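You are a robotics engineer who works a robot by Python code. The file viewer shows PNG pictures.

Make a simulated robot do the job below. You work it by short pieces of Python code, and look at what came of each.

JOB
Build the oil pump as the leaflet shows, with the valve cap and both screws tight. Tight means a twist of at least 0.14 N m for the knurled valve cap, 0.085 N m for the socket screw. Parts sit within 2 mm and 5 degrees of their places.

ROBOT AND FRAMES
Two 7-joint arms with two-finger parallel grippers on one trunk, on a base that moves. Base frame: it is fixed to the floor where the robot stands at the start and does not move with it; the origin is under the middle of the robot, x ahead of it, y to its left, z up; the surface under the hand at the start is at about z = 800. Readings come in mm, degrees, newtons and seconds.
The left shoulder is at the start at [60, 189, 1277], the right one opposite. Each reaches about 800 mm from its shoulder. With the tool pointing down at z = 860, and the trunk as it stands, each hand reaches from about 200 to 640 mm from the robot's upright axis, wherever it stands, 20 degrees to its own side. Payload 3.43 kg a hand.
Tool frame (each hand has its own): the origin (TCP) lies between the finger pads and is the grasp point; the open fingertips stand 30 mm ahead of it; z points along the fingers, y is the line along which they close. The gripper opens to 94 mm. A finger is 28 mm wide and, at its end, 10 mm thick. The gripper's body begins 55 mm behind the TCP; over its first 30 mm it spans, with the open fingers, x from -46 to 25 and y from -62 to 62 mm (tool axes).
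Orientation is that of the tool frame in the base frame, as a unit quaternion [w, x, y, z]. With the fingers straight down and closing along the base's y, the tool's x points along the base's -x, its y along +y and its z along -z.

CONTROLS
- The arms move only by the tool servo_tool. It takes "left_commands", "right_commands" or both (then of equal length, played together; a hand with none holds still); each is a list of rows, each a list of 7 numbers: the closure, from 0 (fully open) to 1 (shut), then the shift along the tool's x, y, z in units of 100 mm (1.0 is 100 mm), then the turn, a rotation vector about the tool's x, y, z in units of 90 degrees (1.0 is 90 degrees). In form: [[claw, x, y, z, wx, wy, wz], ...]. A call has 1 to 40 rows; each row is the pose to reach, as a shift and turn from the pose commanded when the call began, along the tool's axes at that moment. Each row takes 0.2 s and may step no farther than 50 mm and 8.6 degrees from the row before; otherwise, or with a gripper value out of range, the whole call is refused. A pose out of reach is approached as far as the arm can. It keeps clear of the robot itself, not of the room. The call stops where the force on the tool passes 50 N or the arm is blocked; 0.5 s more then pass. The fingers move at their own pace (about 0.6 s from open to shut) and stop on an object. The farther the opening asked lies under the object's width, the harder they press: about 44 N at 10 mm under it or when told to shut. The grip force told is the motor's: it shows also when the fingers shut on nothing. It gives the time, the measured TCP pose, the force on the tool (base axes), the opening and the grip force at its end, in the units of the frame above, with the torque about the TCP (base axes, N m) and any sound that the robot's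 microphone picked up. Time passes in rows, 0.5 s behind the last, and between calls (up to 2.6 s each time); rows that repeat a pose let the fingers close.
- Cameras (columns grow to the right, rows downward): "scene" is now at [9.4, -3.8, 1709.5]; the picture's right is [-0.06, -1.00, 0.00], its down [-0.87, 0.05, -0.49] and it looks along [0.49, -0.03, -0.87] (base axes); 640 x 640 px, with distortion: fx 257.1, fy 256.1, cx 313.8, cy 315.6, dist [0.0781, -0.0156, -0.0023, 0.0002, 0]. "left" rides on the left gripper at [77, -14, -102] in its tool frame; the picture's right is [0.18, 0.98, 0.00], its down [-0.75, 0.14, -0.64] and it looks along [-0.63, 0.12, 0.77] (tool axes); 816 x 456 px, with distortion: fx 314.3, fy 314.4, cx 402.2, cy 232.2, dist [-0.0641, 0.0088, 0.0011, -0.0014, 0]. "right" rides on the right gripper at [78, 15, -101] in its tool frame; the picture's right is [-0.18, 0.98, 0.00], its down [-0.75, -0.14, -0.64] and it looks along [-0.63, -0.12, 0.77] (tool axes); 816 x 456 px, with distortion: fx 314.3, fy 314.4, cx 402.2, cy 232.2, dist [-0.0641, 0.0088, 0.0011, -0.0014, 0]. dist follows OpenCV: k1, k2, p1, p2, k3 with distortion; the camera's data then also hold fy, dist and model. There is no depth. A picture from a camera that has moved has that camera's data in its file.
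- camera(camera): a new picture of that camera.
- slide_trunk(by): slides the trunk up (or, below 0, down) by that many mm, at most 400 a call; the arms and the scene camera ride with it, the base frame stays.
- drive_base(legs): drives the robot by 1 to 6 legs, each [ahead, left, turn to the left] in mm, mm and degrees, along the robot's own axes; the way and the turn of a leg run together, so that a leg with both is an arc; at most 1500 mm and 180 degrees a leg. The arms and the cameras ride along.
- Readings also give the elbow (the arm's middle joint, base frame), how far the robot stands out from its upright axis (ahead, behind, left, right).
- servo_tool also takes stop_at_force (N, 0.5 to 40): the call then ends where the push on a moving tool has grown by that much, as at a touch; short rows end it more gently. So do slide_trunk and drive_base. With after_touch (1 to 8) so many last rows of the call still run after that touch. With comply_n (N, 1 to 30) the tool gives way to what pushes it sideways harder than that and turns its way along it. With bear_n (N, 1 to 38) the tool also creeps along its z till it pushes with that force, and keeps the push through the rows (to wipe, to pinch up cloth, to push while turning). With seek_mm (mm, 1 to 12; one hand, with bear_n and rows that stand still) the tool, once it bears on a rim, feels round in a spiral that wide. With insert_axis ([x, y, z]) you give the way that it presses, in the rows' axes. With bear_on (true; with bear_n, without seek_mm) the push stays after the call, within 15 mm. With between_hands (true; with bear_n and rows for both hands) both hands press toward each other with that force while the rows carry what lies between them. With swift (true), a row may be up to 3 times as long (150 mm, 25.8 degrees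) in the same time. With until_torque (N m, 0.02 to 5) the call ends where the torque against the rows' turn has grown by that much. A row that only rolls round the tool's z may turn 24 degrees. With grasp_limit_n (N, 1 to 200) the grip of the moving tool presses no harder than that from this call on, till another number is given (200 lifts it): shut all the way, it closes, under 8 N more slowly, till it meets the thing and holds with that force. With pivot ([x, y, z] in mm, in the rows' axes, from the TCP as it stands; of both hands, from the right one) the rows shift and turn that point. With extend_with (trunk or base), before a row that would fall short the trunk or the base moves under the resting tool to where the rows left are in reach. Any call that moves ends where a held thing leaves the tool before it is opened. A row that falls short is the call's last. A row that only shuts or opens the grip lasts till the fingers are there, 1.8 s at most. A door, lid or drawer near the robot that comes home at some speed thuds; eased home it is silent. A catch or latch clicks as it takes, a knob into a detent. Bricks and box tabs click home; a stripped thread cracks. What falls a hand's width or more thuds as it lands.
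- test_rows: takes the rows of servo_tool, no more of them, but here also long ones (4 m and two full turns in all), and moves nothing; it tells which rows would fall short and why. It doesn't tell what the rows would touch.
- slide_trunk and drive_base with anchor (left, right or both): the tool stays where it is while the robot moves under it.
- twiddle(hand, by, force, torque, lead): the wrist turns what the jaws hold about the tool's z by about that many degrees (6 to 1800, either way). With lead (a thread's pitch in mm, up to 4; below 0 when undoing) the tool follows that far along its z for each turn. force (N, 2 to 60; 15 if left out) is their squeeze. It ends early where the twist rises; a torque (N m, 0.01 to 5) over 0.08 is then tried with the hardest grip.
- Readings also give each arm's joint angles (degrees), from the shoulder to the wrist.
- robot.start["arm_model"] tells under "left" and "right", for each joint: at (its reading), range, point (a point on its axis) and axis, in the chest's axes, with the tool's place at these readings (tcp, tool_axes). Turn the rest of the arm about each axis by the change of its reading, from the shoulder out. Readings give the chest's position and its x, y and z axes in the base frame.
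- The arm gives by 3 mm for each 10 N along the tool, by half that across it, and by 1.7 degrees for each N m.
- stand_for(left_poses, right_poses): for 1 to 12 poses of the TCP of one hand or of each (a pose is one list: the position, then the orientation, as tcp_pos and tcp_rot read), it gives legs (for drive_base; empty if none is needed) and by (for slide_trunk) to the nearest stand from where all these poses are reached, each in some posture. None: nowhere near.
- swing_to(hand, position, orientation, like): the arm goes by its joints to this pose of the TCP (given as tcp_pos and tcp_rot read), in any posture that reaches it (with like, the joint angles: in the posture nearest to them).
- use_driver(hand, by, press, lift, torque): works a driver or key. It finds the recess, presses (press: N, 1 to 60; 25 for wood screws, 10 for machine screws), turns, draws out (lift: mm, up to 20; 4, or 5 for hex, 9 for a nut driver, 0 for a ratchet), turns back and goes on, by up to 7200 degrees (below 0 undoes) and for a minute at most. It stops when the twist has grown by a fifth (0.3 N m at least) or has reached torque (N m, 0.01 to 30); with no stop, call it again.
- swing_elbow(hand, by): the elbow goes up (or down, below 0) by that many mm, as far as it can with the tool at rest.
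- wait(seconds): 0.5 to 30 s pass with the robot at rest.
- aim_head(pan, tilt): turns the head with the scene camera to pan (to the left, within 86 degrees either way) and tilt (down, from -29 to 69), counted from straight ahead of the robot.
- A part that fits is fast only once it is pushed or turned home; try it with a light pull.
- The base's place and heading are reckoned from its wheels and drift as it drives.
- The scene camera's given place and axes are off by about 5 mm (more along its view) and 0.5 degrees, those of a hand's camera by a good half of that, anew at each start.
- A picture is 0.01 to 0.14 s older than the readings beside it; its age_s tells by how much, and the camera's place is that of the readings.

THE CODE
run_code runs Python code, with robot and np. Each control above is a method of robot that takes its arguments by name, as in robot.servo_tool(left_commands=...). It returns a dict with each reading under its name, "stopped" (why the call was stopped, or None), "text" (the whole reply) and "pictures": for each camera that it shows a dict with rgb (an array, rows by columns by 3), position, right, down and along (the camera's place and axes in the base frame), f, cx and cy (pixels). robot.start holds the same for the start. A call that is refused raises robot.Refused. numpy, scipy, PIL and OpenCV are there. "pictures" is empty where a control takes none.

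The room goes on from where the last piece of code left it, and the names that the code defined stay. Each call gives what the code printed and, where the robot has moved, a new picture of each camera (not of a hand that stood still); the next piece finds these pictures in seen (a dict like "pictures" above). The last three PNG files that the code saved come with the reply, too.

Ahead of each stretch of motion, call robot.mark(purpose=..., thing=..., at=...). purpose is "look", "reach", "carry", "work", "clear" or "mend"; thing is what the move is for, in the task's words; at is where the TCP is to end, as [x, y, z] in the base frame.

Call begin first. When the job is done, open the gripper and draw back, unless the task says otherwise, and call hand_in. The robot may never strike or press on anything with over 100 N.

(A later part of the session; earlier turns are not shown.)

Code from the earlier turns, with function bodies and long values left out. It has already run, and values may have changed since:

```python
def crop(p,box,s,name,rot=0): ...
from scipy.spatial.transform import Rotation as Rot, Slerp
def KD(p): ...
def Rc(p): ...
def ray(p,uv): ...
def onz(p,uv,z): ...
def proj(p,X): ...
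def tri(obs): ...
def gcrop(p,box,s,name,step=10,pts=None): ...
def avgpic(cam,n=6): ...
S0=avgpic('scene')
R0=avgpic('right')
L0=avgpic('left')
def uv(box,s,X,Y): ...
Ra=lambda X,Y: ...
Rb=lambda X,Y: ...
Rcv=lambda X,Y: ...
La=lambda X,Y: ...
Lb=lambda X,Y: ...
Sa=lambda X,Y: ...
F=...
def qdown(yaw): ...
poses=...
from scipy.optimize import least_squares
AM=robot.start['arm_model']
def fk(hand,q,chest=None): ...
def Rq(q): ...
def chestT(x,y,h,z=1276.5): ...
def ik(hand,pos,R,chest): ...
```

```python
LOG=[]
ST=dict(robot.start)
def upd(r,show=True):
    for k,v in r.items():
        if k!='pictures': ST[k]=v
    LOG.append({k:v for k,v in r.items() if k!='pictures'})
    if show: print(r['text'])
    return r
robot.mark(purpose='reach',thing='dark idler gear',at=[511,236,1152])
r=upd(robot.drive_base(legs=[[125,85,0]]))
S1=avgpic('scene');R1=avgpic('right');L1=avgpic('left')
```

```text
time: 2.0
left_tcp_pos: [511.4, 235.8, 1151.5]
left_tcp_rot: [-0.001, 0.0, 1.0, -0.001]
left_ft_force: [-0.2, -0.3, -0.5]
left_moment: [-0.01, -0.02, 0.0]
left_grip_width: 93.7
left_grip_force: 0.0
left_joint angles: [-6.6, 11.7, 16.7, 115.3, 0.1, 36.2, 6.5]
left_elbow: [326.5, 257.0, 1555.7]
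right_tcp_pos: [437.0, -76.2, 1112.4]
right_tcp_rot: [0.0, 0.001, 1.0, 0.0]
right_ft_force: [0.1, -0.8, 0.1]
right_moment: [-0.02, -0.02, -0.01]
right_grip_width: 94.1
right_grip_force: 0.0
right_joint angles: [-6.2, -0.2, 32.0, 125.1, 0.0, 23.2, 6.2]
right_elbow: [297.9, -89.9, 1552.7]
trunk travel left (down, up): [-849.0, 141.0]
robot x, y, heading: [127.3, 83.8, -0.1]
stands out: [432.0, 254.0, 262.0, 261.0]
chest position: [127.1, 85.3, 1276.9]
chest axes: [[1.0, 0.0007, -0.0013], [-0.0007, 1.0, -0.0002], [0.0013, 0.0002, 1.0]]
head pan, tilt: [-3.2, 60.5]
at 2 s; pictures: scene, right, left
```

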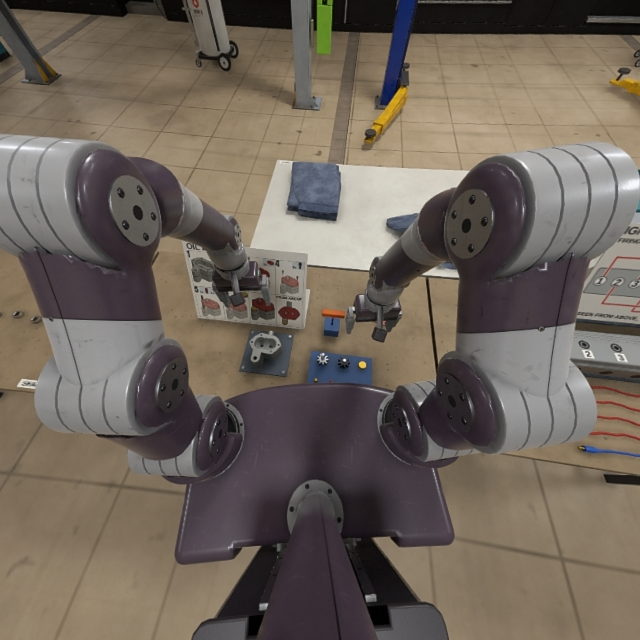

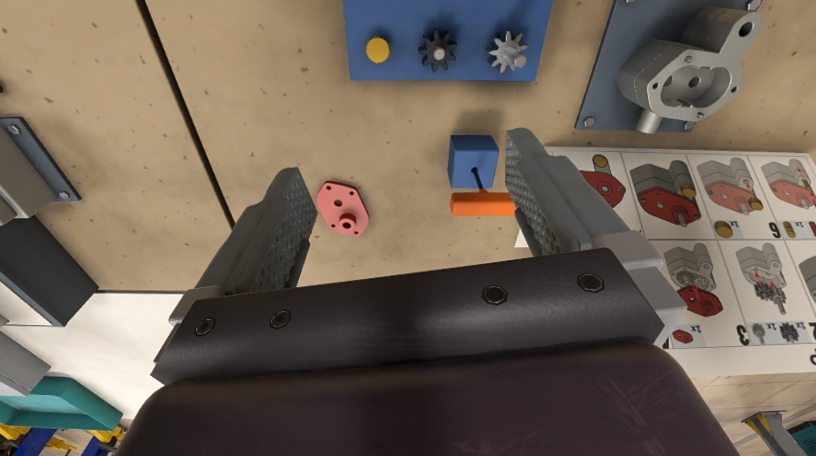

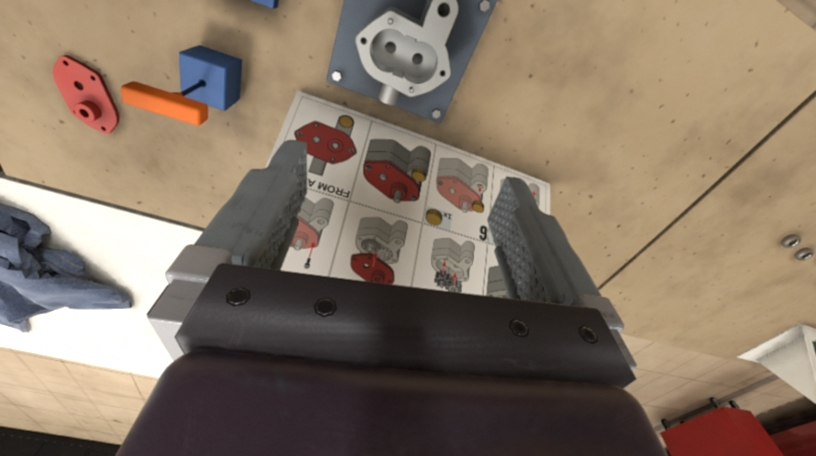

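```python
for n,p,h in (('R',R1,'right'),('L',L1,'left')):
    print(n,p['position'],p['right'],p['along'],Rq(ST[h+'_tcp_rot']).inv().apply(p['position']-np.array(ST[h+'_tcp_pos'])))
r=robot.camera(camera='left');print(r['text'])
crop(R1,(560,130,816,380),5,'a.png',180)
crop(L1,(270,85,560,300),4.5,'b.png',180)
crop(S1,(175,230,320,340),8,'c.png')
```

```text
R [ 358.4  -60.8 1213.4] [ 0.18  0.98 -0.  ] [ 0.63 -0.12 -0.77] [  78.63   15.24 -101.  ]
L [ 435.4  223.8 1254.4] [-0.19  0.98  0.  ] [ 0.63  0.12 -0.77] [  76.21  -12.21 -102.72]
taken
at 2 s; pictures: a.png, b.png, c.png
```

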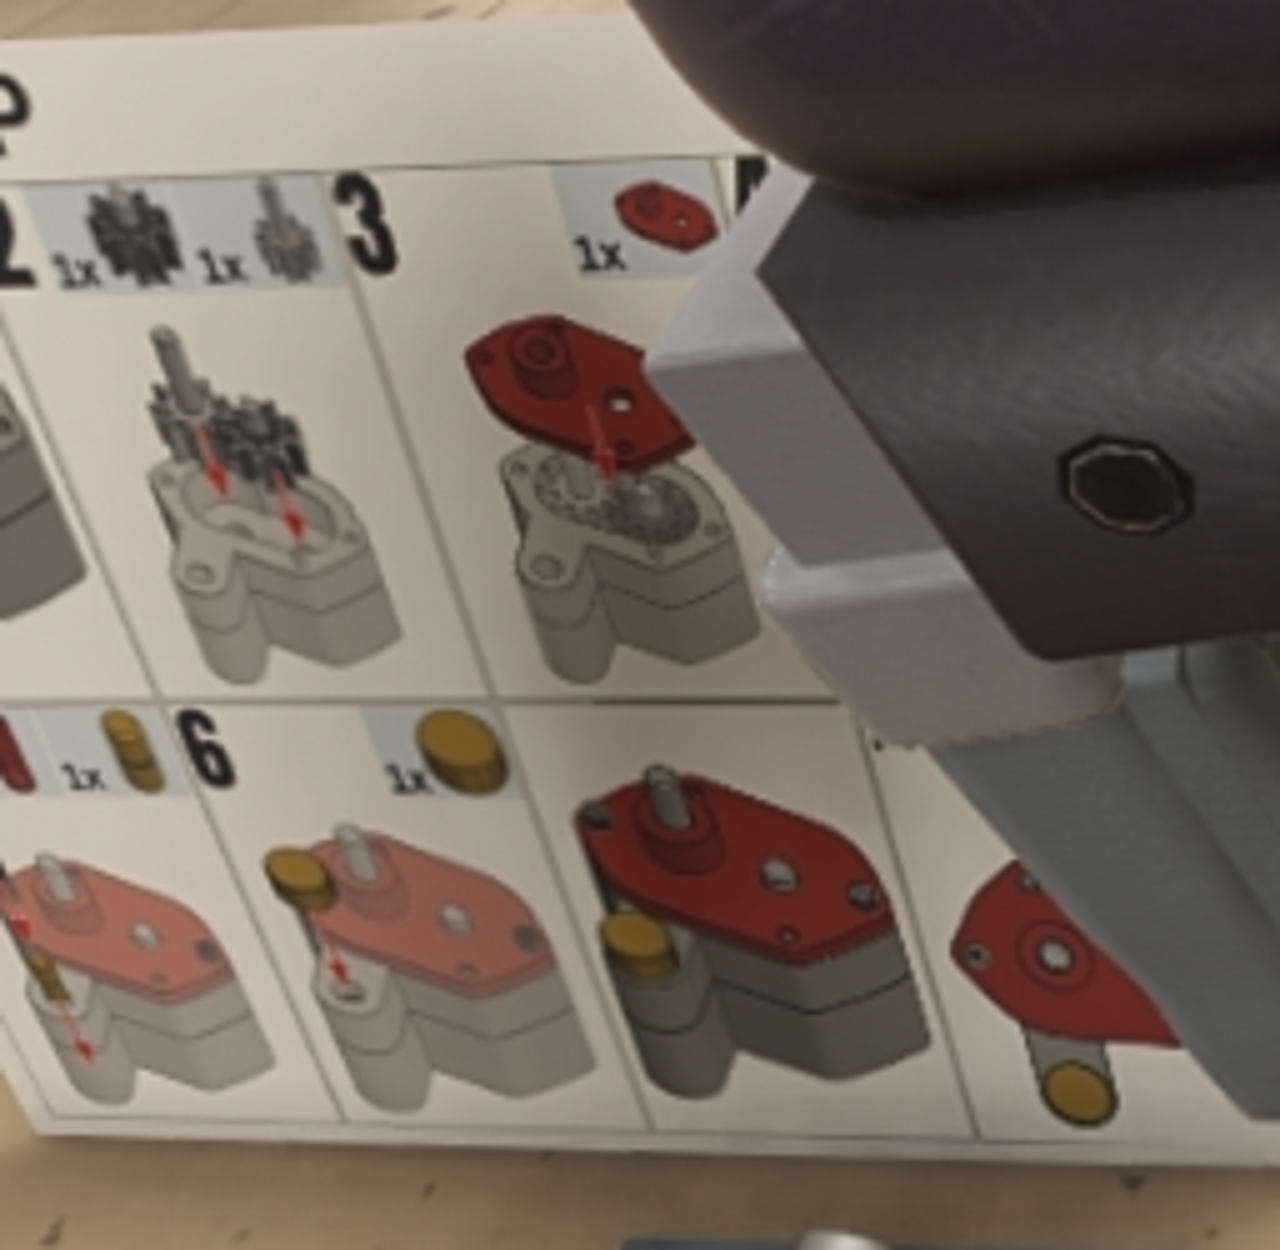

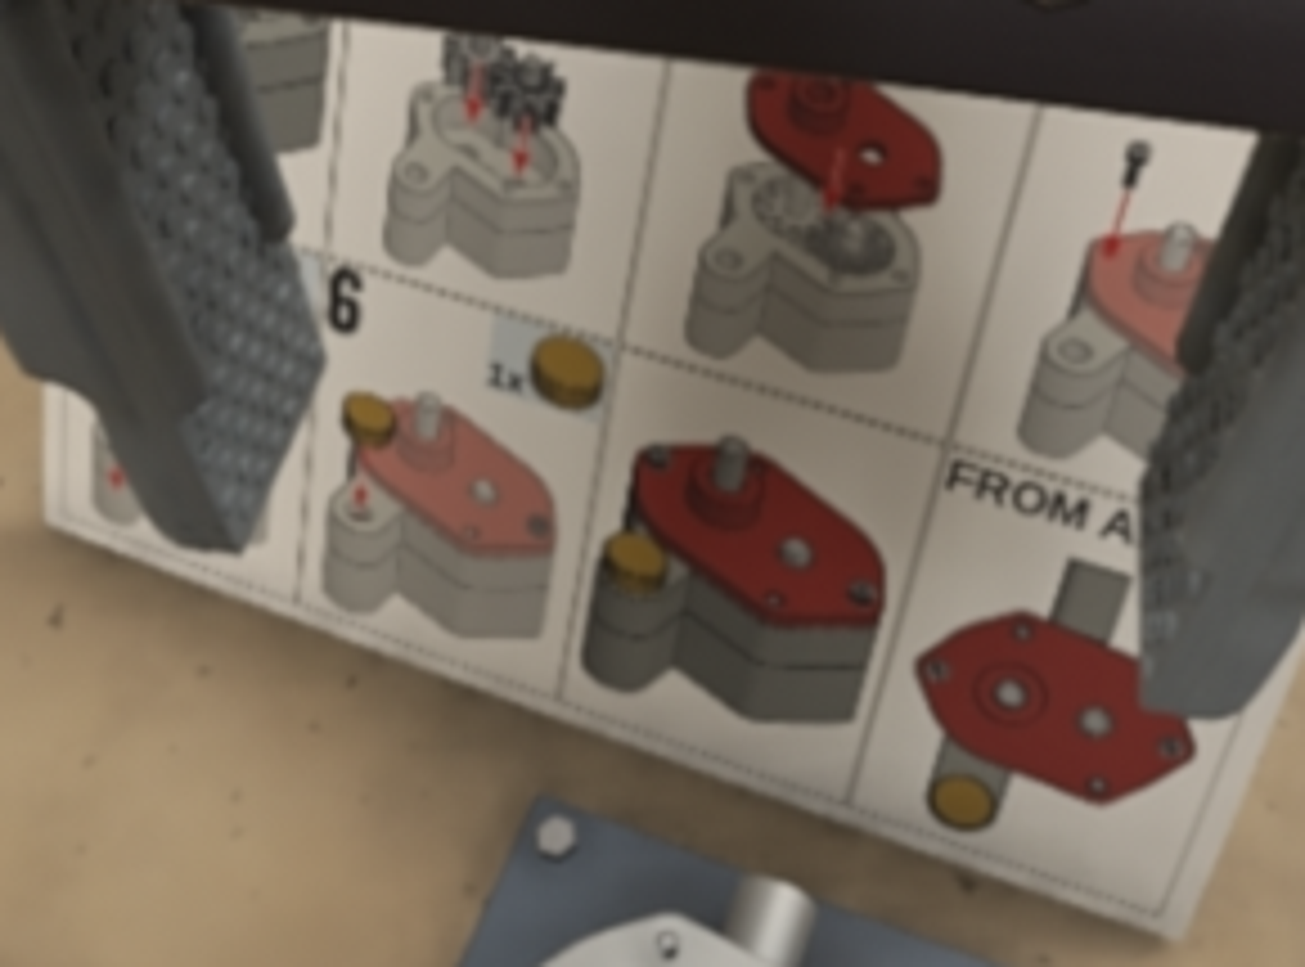

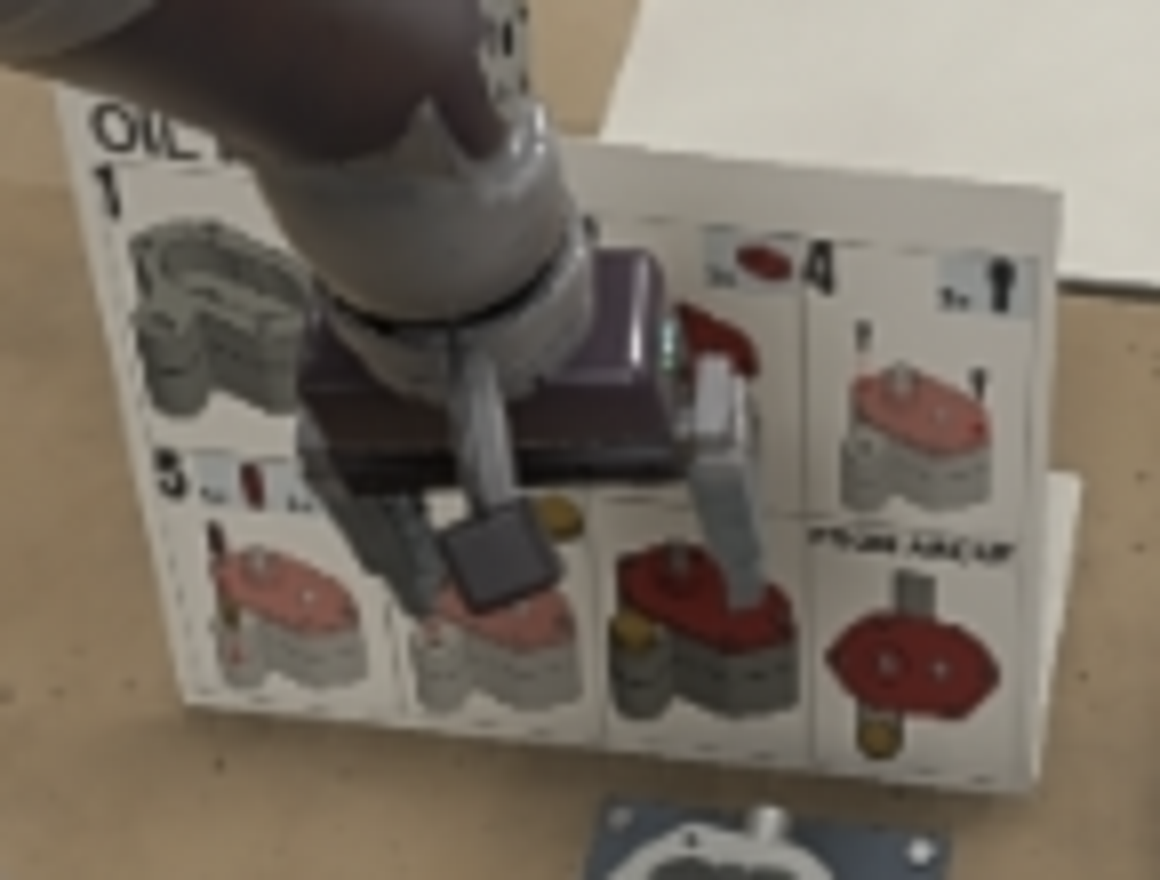

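```python
gcrop(R1,(355,15,545,90),7,'a.png')
gcrop(R1,(575,0,775,140),6,'b.png')
gcrop(L1,(320,0,500,130),7,'c.png')
```

```text
at 2 s; pictures: a.png, b.png, c.png
```

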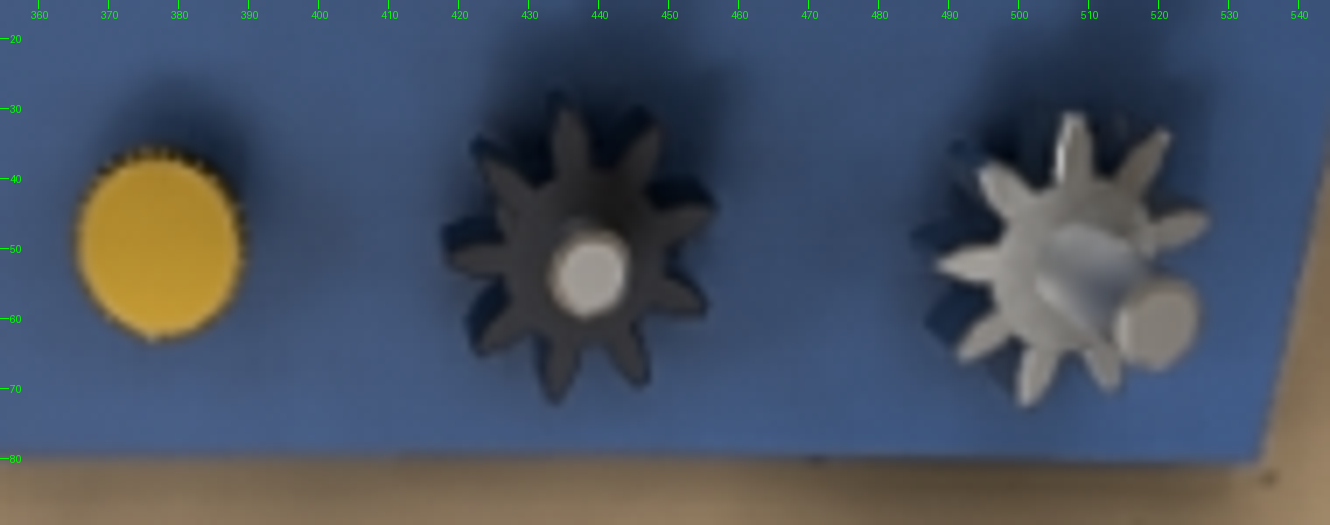

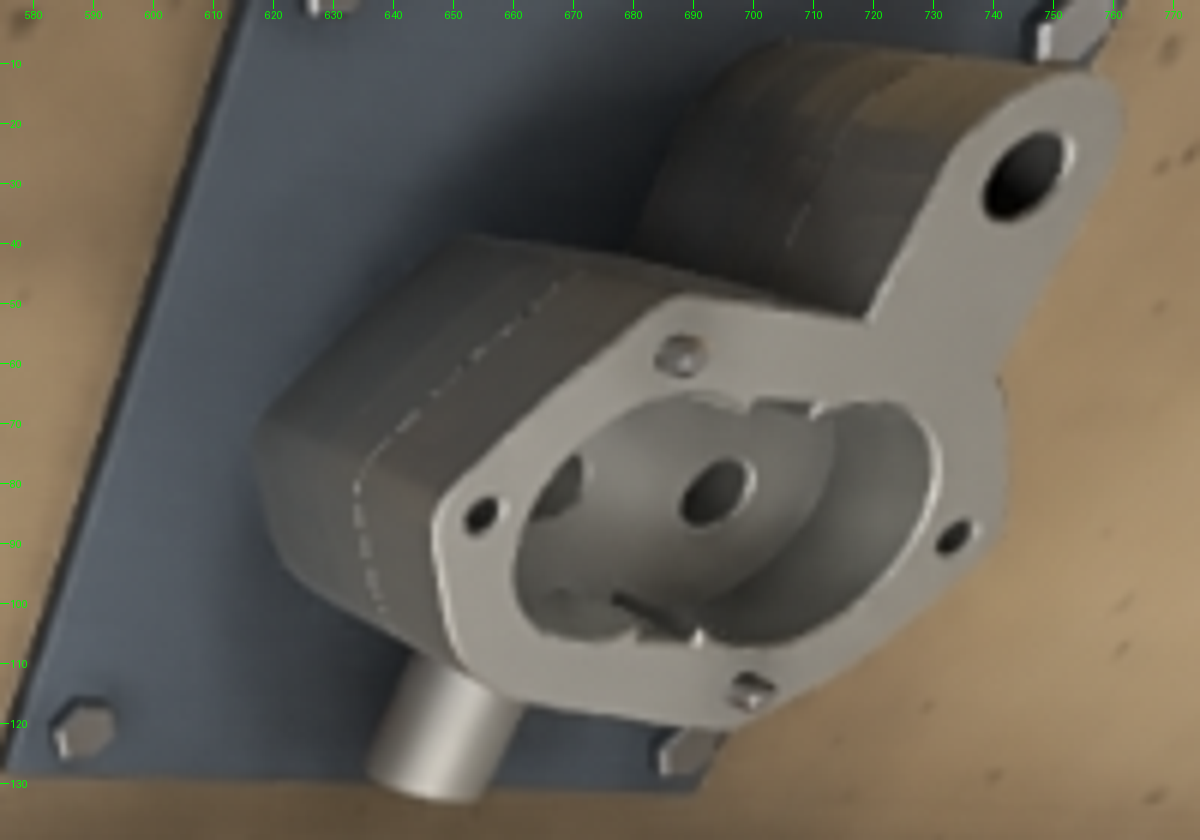

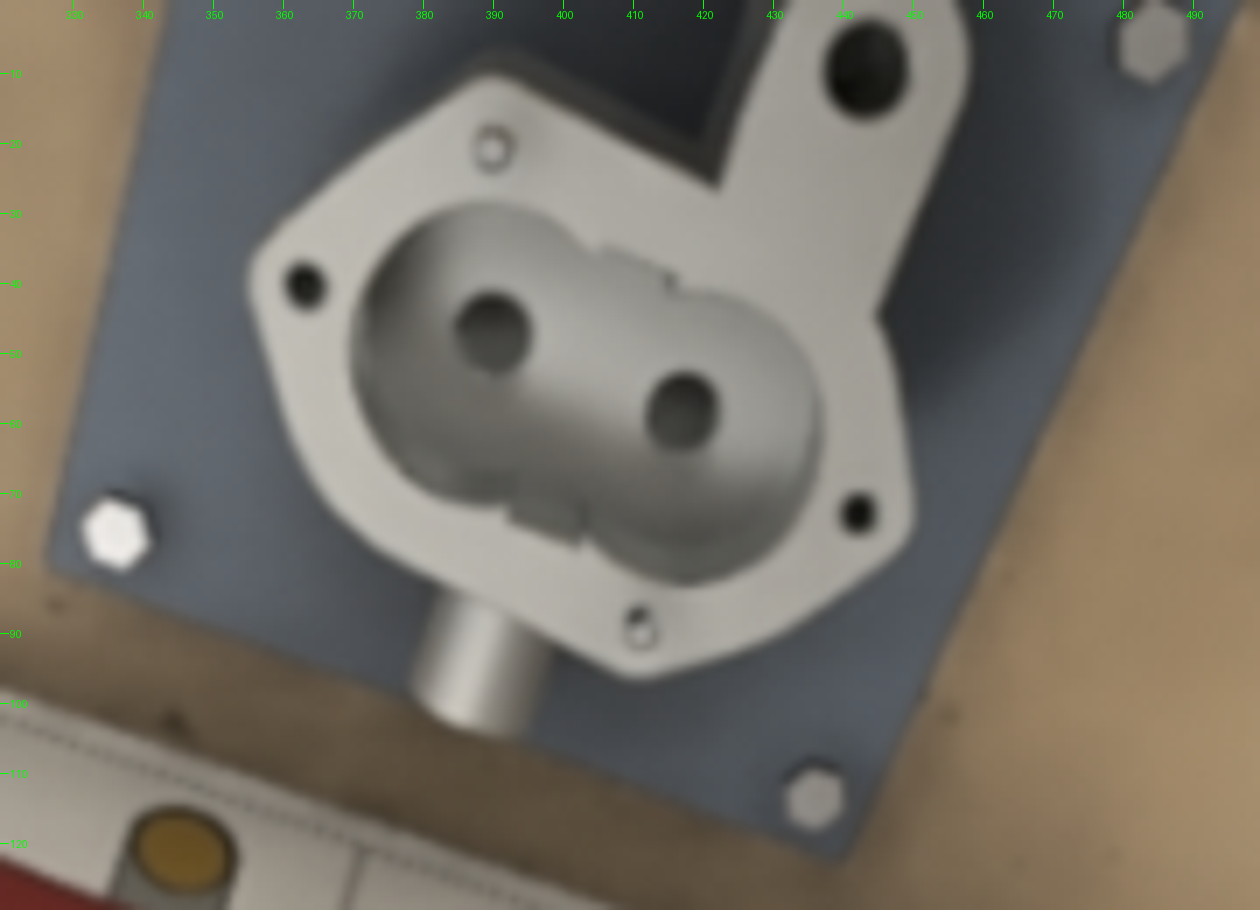

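```python
def Rd(yaw): return Rot.from_euler('z',yaw,degrees=True)*Rot.from_quat([0,1,0,0])
CAMOFF={'left':np.array([77,-14,-102.]),'right':np.array([78,15,-101.])}
CMD={'left':[np.array([512.2,237.3,1152.2]),Rd(0),0.0],'right':[np.array([436.5,-76.,1112.4]),Rd(-0.1),0.0]}
def clo(w): return float(np.clip(1-w/94.,0,1))
def path(hand,wps,R=None,w=None,n=None,v=42.,blend=25.,wspan=(0,1),rspan=(0,1)):
    p0,Ra_,c0=CMD[hand]; R=Ra_ if R is None else R; c1=c0 if w is None else clo(w)
    pts=[p0]+[np.array(x,float) for x in wps]
    dense=[pts[0]]
    for i in range(1,len(pts)-1):
        a,b,c=pts[i-1],pts[i],pts[i+1]
        la,lc=np.linalg.norm(a-b),np.linalg.norm(c-b)
        s=b+(a-b)/la*min(blend,la*.5);e=b+(c-b)/lc*min(blend,lc*.5)
        for t in np.linspace(0,1,12): dense.append((1-t)**2*s+2*t*(1-t)*b+t*t*e)
    dense.append(pts[-1]);dense=np.array(dense)
    sl=np.r_[0,np.cumsum(np.linalg.norm(np.diff(dense,axis=0),axis=1))];L=sl[-1]
    rv=(Ra_.inv()*R).as_rotvec();ang=np.degrees(np.linalg.norm(rv))
    if n is None: n=int(max(2,np.ceil(1.5*L/v),np.ceil(1.5*ang/8.0/(rspan[1]-rspan[0])),np.ceil(np.sqrt(L/3))))
    out=[]
    for i in range(1,n+1):
        t=i/n;s=t*t*(3-2*t)
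        p=np.array([np.interp(s*L,sl,dense[:,k]) for k in range(3)]) if L>1e-9 else p0
        sr=np.clip((s-rspan[0])/(rspan[1]-rspan[0]),0,1);sw=np.clip((t-wspan[0])/(wspan[1]-wspan[0]),0,1)
        out.append((p,Ra_*Rot.from_rotvec(rv*sr),c0+(c1-c0)*sw))
    return out
def rows(hand,pl):
    p0,R0_,c0=CMD[hand]
    return [[float(c)]+list(map(float,R0_.inv().apply(p-p0)/100))+list(map(float,np.degrees((R0_.inv()*R).as_rotvec())/90)) for p,R,c in pl]
def brief(r,hands):
    print('t',r.get('time'),'stopped:',r['stopped'])
    for h in hands:
        e=(Rq(r[h+'_tcp_rot'])*Rd(0).inv()).as_euler('xyz',degrees=True)
        print(h,'pos',r[h+'_tcp_pos'],'cmd',CMD[h][0],'eul',e,'F',r[h+'_ft_force'],'M',r[h+'_moment'],'w',r[h+'_grip_width'],'gf',r[h+'_grip_force'])
    known=('time','left_','right_','trunk travel','robot x','stands out','chest','head pan')
    for l in r['text'].split('\n'):
        if not l.startswith(known) or 'mean' in l: print('  >',l)
def run(left=None,right=None,**kw):
    a={};pls={'left':left,'right':right}
    for h,pl in pls.items():
        if pl: a[h+'_commands']=rows(h,pl)
    r=robot.servo_tool(**a,**kw);upd(r,False)
    for h,pl in pls.items():
        if pl:
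            CMD[h]=[np.array(pl[-1][0]),pl[-1][1],pl[-1][2]]
            if r['stopped'] or 'bear_n' in kw or 'comply_n' in kw:
                p=r['pictures'].get(h) or robot.camera(camera=h)['pictures'][h]
                R=Rq(r[h+'_tcp_rot'])
                CMD[h][0]=p['position']-R.apply(CAMOFF[h]);CMD[h][1]=R
    brief(r,[h for h in pls if pls[h]]);return r
PIC={'S0':S0,'R0':R0,'L0':L0,'S1':S1,'R1':R1,'L1':L1}
def snap(name,n=4):
    cam={'L':'left','R':'right','S':'scene'}[name[0]]
    p=avgpic(cam,n);PIC[name]=p
    if cam!='scene':
        p['cmd']=[CMD[cam][0].copy(),CMD[cam][1]];p['w']=ST[cam+'_grip_width'];p['tcp']=np.array(ST[cam+'_tcp_pos']);p['q']=ST[cam+'_tcp_rot']
        print(name,'tcp from cam',p['position']-Rq(p['q']).apply(CAMOFF[cam]))
    return p
pl=path('left',[[465,90,1030]],R=Rd(-9),w=55,n=8)
pr=path('right',[[500,-230,1110]],R=Rd(30),n=8)
print(robot.test_rows(left_commands=rows('left',pl),right_commands=rows('right',pr))['text'])
robot.mark(purpose='reach',thing='dark idler gear',at=[436,-38,866])
r=run(left=pl,right=pr)
snap('L2');snap('R2');snap('S2')
```

```text
every row is in reach
t 4.7 stopped: None
left pos [463.1, 87.7, 1030.6] cmd [ 465.   90. 1030.] eul [-0.11 -0.01 -8.72] F [-1.2, 0.0, -0.2] M [0.02, 0.02, 0.02] w 54.8 gf 0.0
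right pos [499.2, -231.6, 1109.6] cmd [ 500. -230. 1110.] eul [ 0.08 -0.14 30.27] F [0.6, 0.0, 0.0] M [0.01, -0.03, 0.02] w 94.1 gf 0.0
  > left joints allow a turn about the tool's z of: [190.0, -140.0]
  > right joints allow a turn about the tool's z of: [220.0, -120.0]
L2 tcp from cam [ 463.82   88.66 1030.78]
R2 tcp from cam [ 499.37 -229.79 1110.47]
at 5 s; pictures: scene, right, left
```

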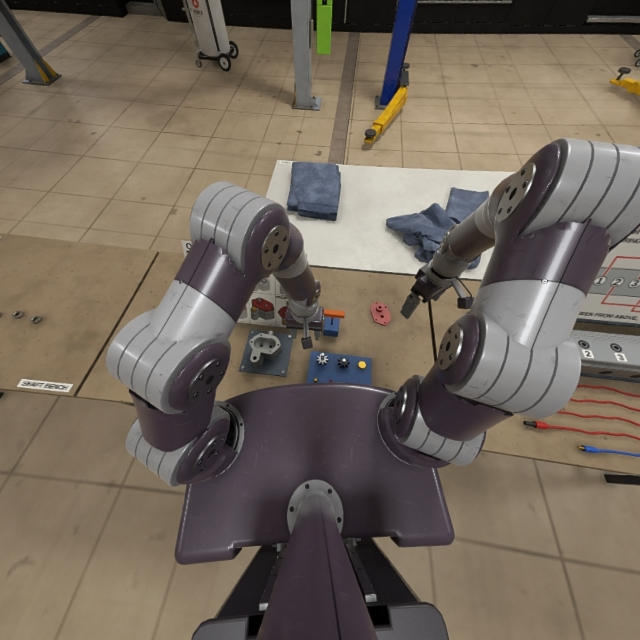

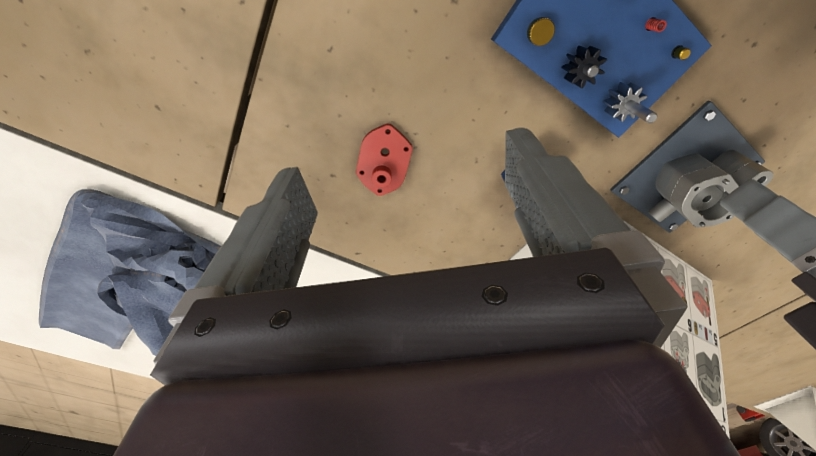

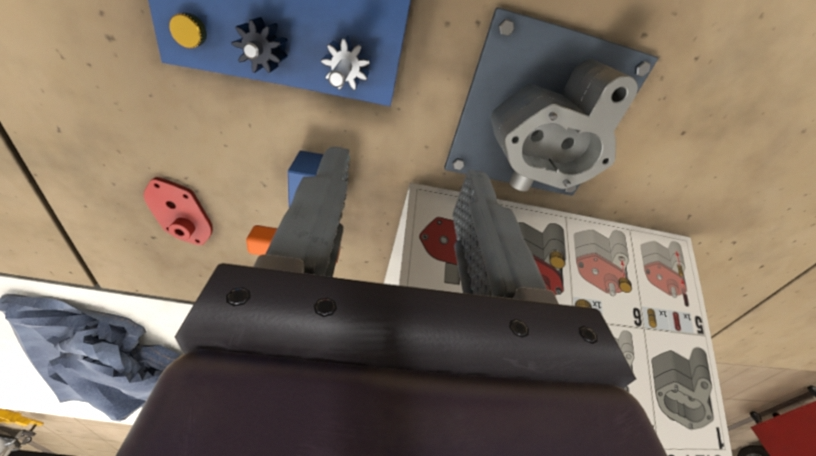

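```python
L2=PIC['L2'];R2=PIC['R2']
crop(L2,(600,225,740,456),5.5,'a.png',180)
gcrop(L2,(435,0,675,205),5,'b.png')
gcrop(L2,(135,0,405,255),4.5,'c.png')
```

```text
at 5 s; pictures: a.png, b.png, c.png
```

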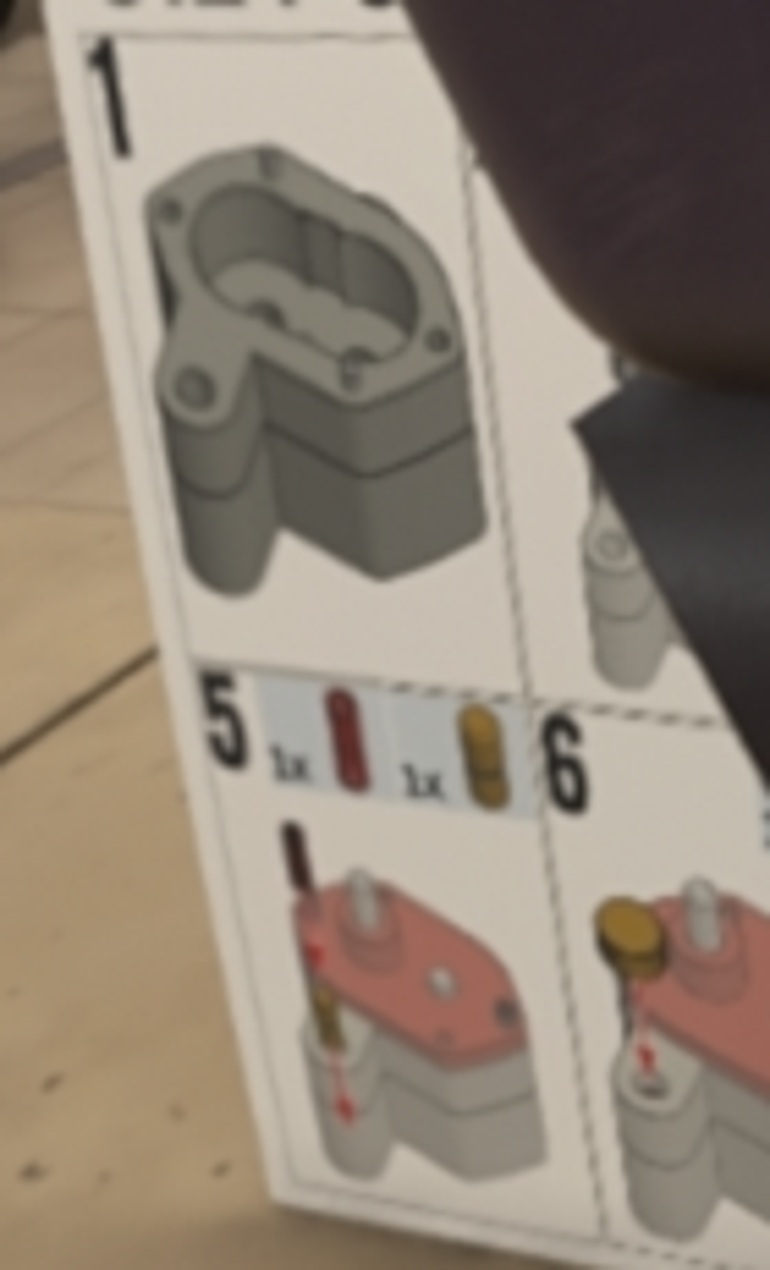

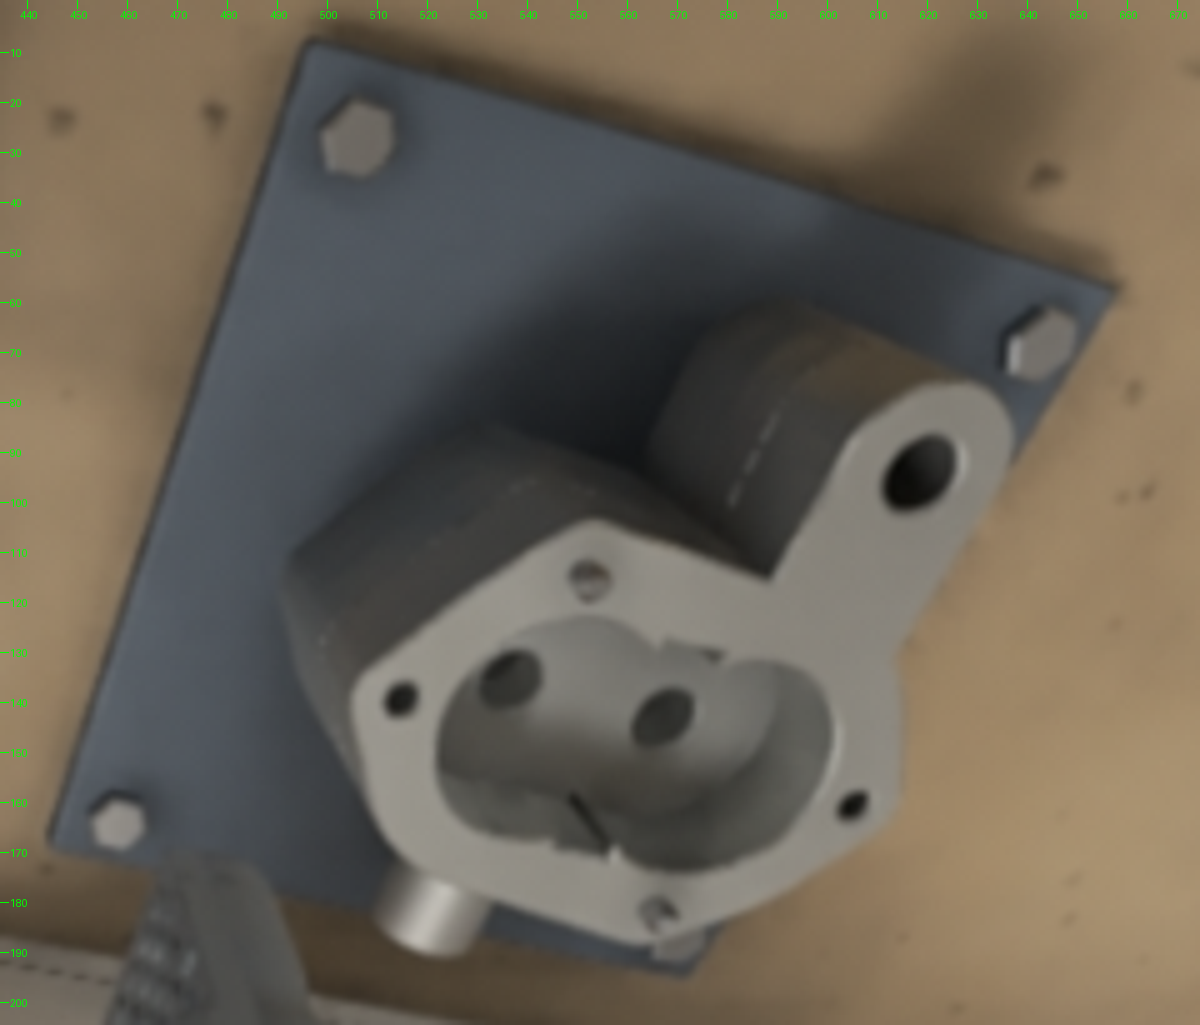

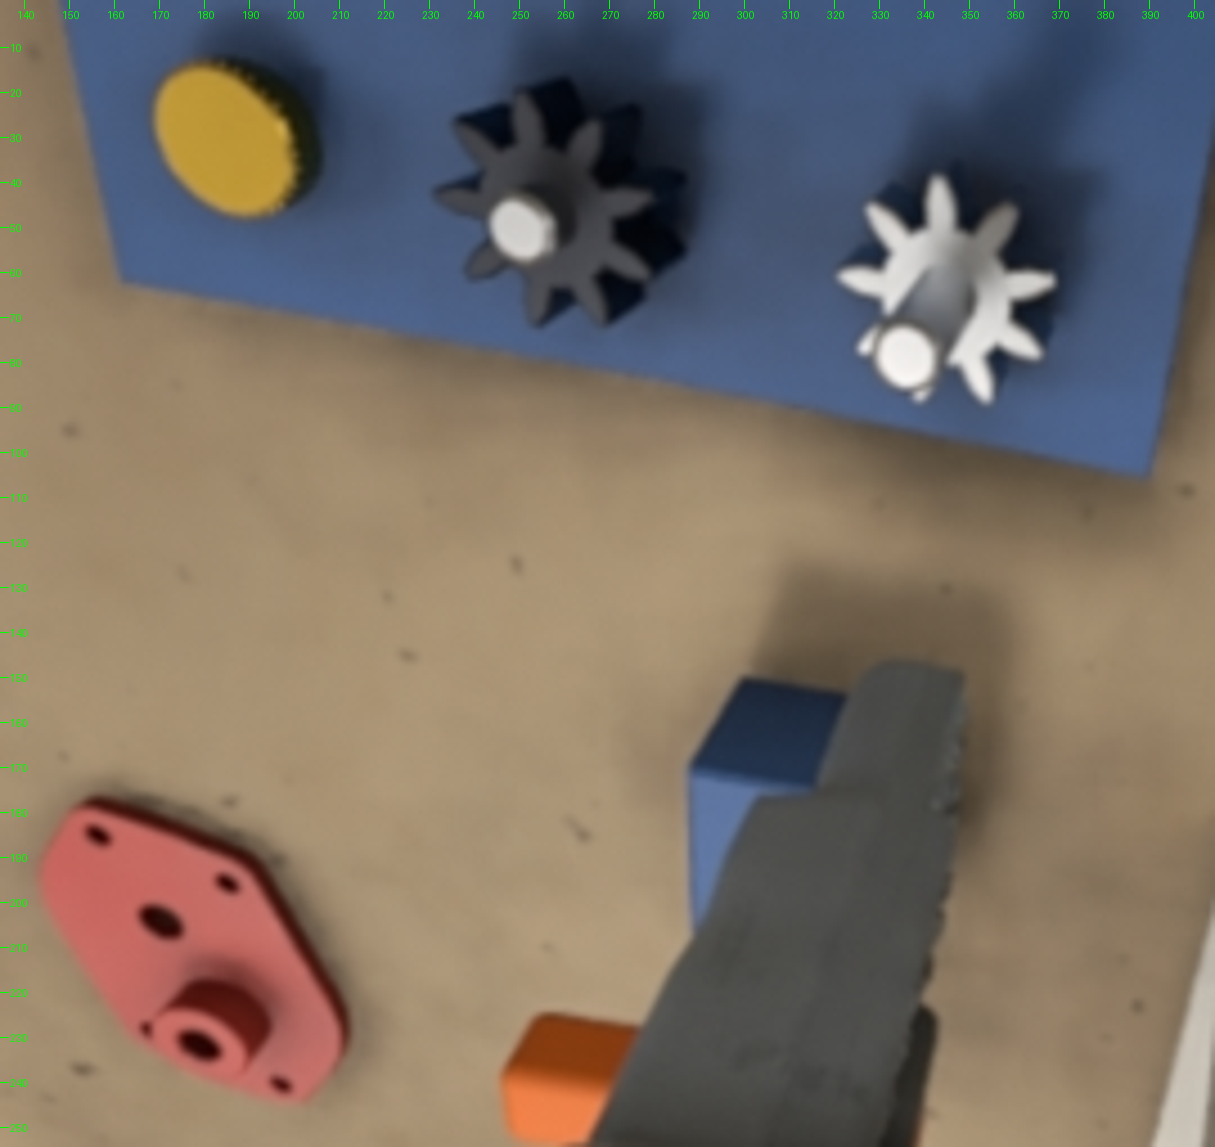

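```python
gcrop(L0,(240,125,570,310),4,'a.png')
gcrop(L2,(280,135,530,310),5,'b.png')
gcrop(R2,(480,0,790,240),4,'c.png')
```

```text
at 5 s; pictures: a.png, b.png, c.png
```

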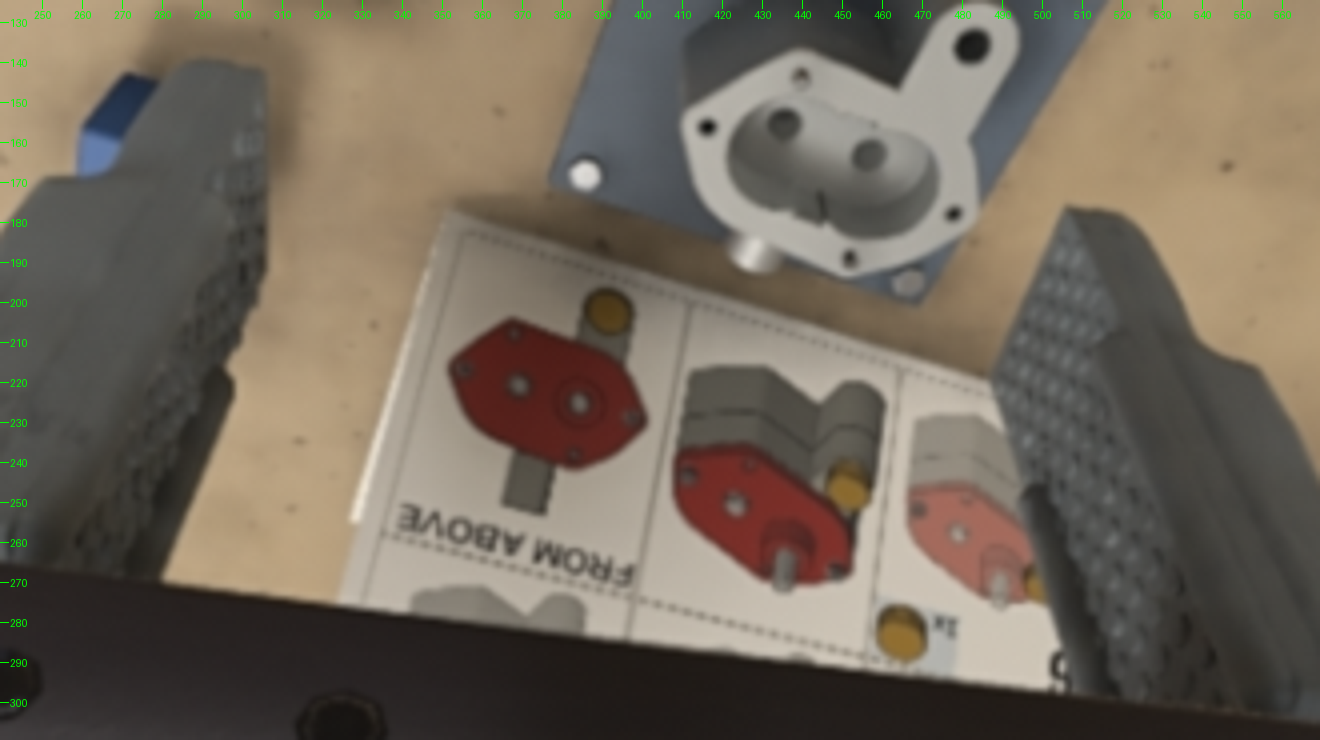

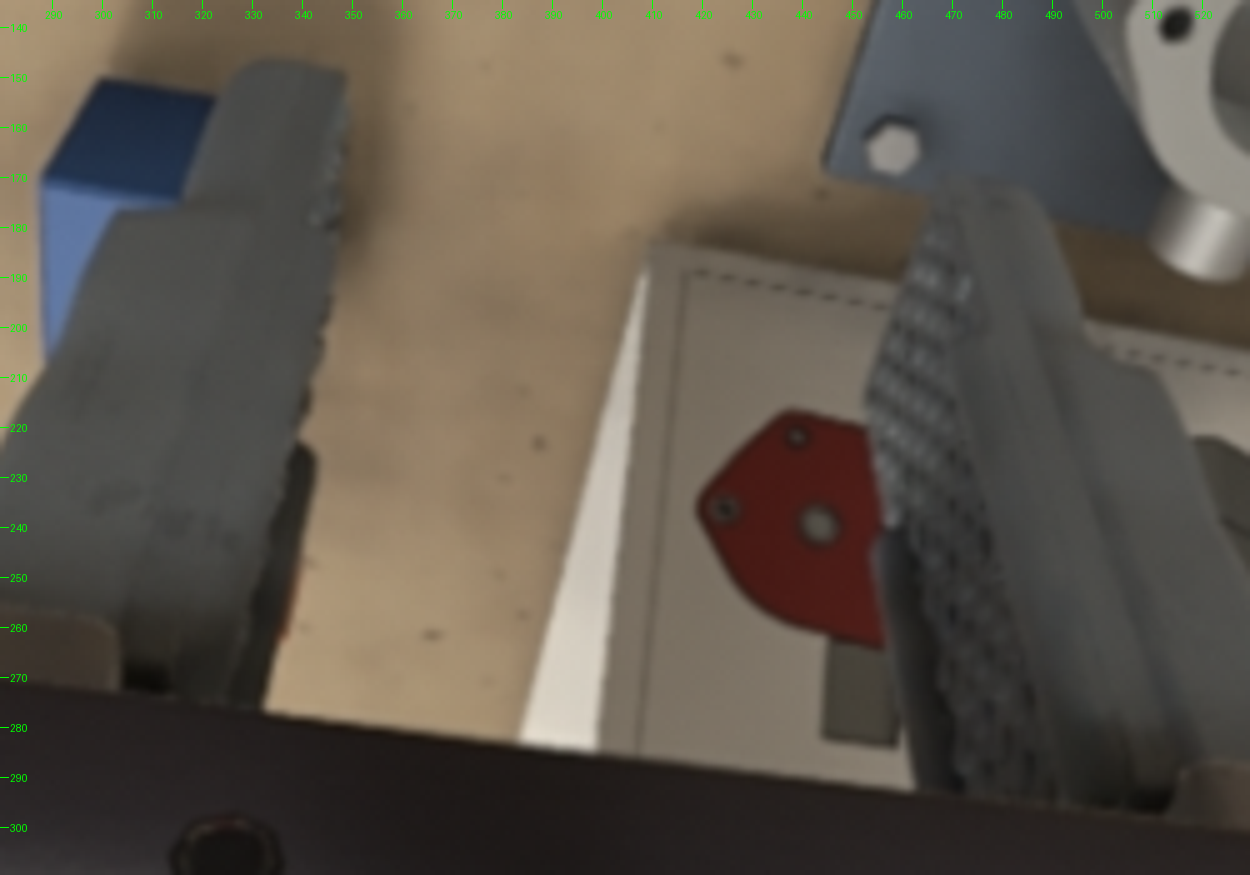

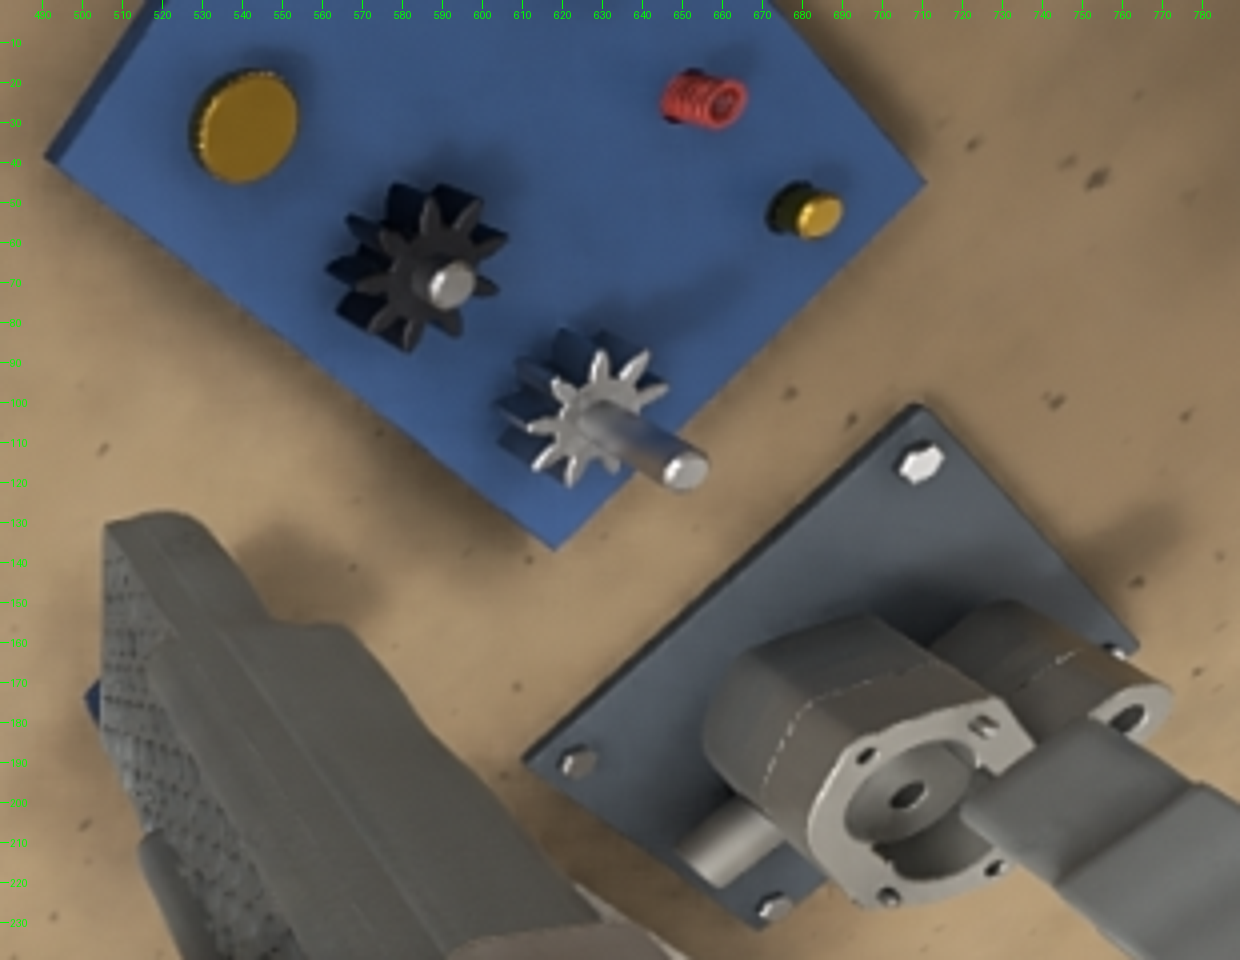

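```python
from scipy import ndimage as ndi
from scipy.sparse import lil_matrix
OBS={}  # (pic,landmark)->(u,v,sigma)
nm={id(v):k for k,v in PIC.items()}
for k,o in F.items():
    if k in('dowN','dowF','screw1','screw2'): continue
    for p,x in o:
        if nm[id(p)][0]!='S': OBS[(nm[id(p)],k)]=(*x,0.4)
def add(pic,box,s,sig=0.4,**kw):
    for k,(X,Y) in kw.items(): OBS[(pic,k)]=(*uv(box,s,X,Y),sig)
add('L0',(370,60),7,boreR=(463,672),bolt4=(678,950))
add('L0',(130,0),5,traycornFL=(1044,610))
add('R0',(425,40),6,traycornNR=(97,95))
add('R1',(355,15),7,cap=(160,248),idlertop=(590,279),drivetop=(1159,327),traycornFL=(1258,464))
add('R1',(575,0),6,valve=(1026,176),scrR=(483,515),scrL=(954,537),boreL=(715,492),bolt2=(88,731))
add('L1',(320,0),7,valve=(866,70),scrR=(306,286),scrL=(858,513),boreL=(682,412),boreR=(493,333),bolt2=(116,533),bolt4=(814,800),bolt3=(1153,41))
add('L2',(435,0),5,valve=(920,473),scrR=(401,699),scrL=(853,805),boreL=(663,717),boreR=(511,679),bolt1=(358,139),bolt2=(119,824),bolt3=(1045,344))
add('L2',(135,0),4.5,cap=(225,140),idlertop=(520,230),drivetop=(904,358),traycornFR=(119,281),traycornFL=(1149,480),cov_scrN=(97,835),cov_dow1=(227,883),cov_idl=(161,922),cov_boss=(199,1045),cov_scrF=(281,1084))
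add('R2',(480,0),4,cap=(248,128),idlertop=(452,285),drivetop=(685,471),spring=(723,104),plunger=(820,215),traycornFR=(55,165),traycornFL=(556,551),traycornNL=(927,183),bolt1=(921,464),bolt2=(579,763),bolt4=(774,908),scrR=(866,757),scrL=(995,868),boreR=(908,795),valve=(1129,717))
# nominal camera in tool frame
def camtool(h):
    ps=[(PIC['L0' if h=='left' else 'R0'],robot.start[h+'_tcp_rot']),(PIC['L1' if h=='left' else 'R1'],LOG[0][h+'_tcp_rot'])]
    return Rot.concatenate([Rq(q).inv()*Rot.from_matrix(Rc(p)) for p,q in ps]).mean().as_matrix()
CT={'L':(camtool('left'),CAMOFF['left']),'R':(camtool('right'),CAMOFF['right'])}
print(CT)
def toolcam(c,corr=None):
    R,t=CT[c];corr=np.zeros(6) if corr is None else corr
    R2_=R@Rot.from_rotvec(np.radians(corr[3:])).as_matrix();p=dict(PIC[c+'0'])
    p['position']=t+R@corr[:3];p['right'],p['down'],p['along']=R2_.T;return p
tc=toolcam('L')
for n_,x in (('near-',uv((240,125),4,264,69)),('far-',uv((240,125),4,268,262)),('near+',uv((240,125),4,1066,205)),('far+',uv((240,125),4,991,381)),('near-55',uv((280,135),5,347,73)),('near+55',uv((280,135),5,940,180)),('far+55',uv((280,135),5,864,400))):
    print(n_,onz(tc,x,30))
gcrop(R2,(245,115,575,300),4,'a.png')
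gcrop(R2,(345,112,425,205),10,'b.png')
gcrop(R1,(305,125,530,245),6,'c.png')
```

```text
{'L': (array([[ 0.18, -0.75, -0.63],
       [ 0.98,  0.14,  0.12],
       [-0.  , -0.64,  0.77]]), array([  77.,  -14., -102.])), 'R': (array([[-0.18, -0.75, -0.63],
       [ 0.98, -0.14, -0.12],
       [ 0.  , -0.64,  0.77]]), array([  78.,   15., -101.]))}
near- [ 12.01 -45.58  30.  ]
far- [-13.66 -45.18  30.  ]
near+ [12.3  48.95 30.  ]
far+ [-14.83  49.43  30.  ]
near-55 [ 11.89 -26.2   30.  ]
near+55 [11.41 29.78 30.  ]
far+55 [-14.97  30.03  30.  ]
at 5 s; pictures: a.png, b.png, c.png
```

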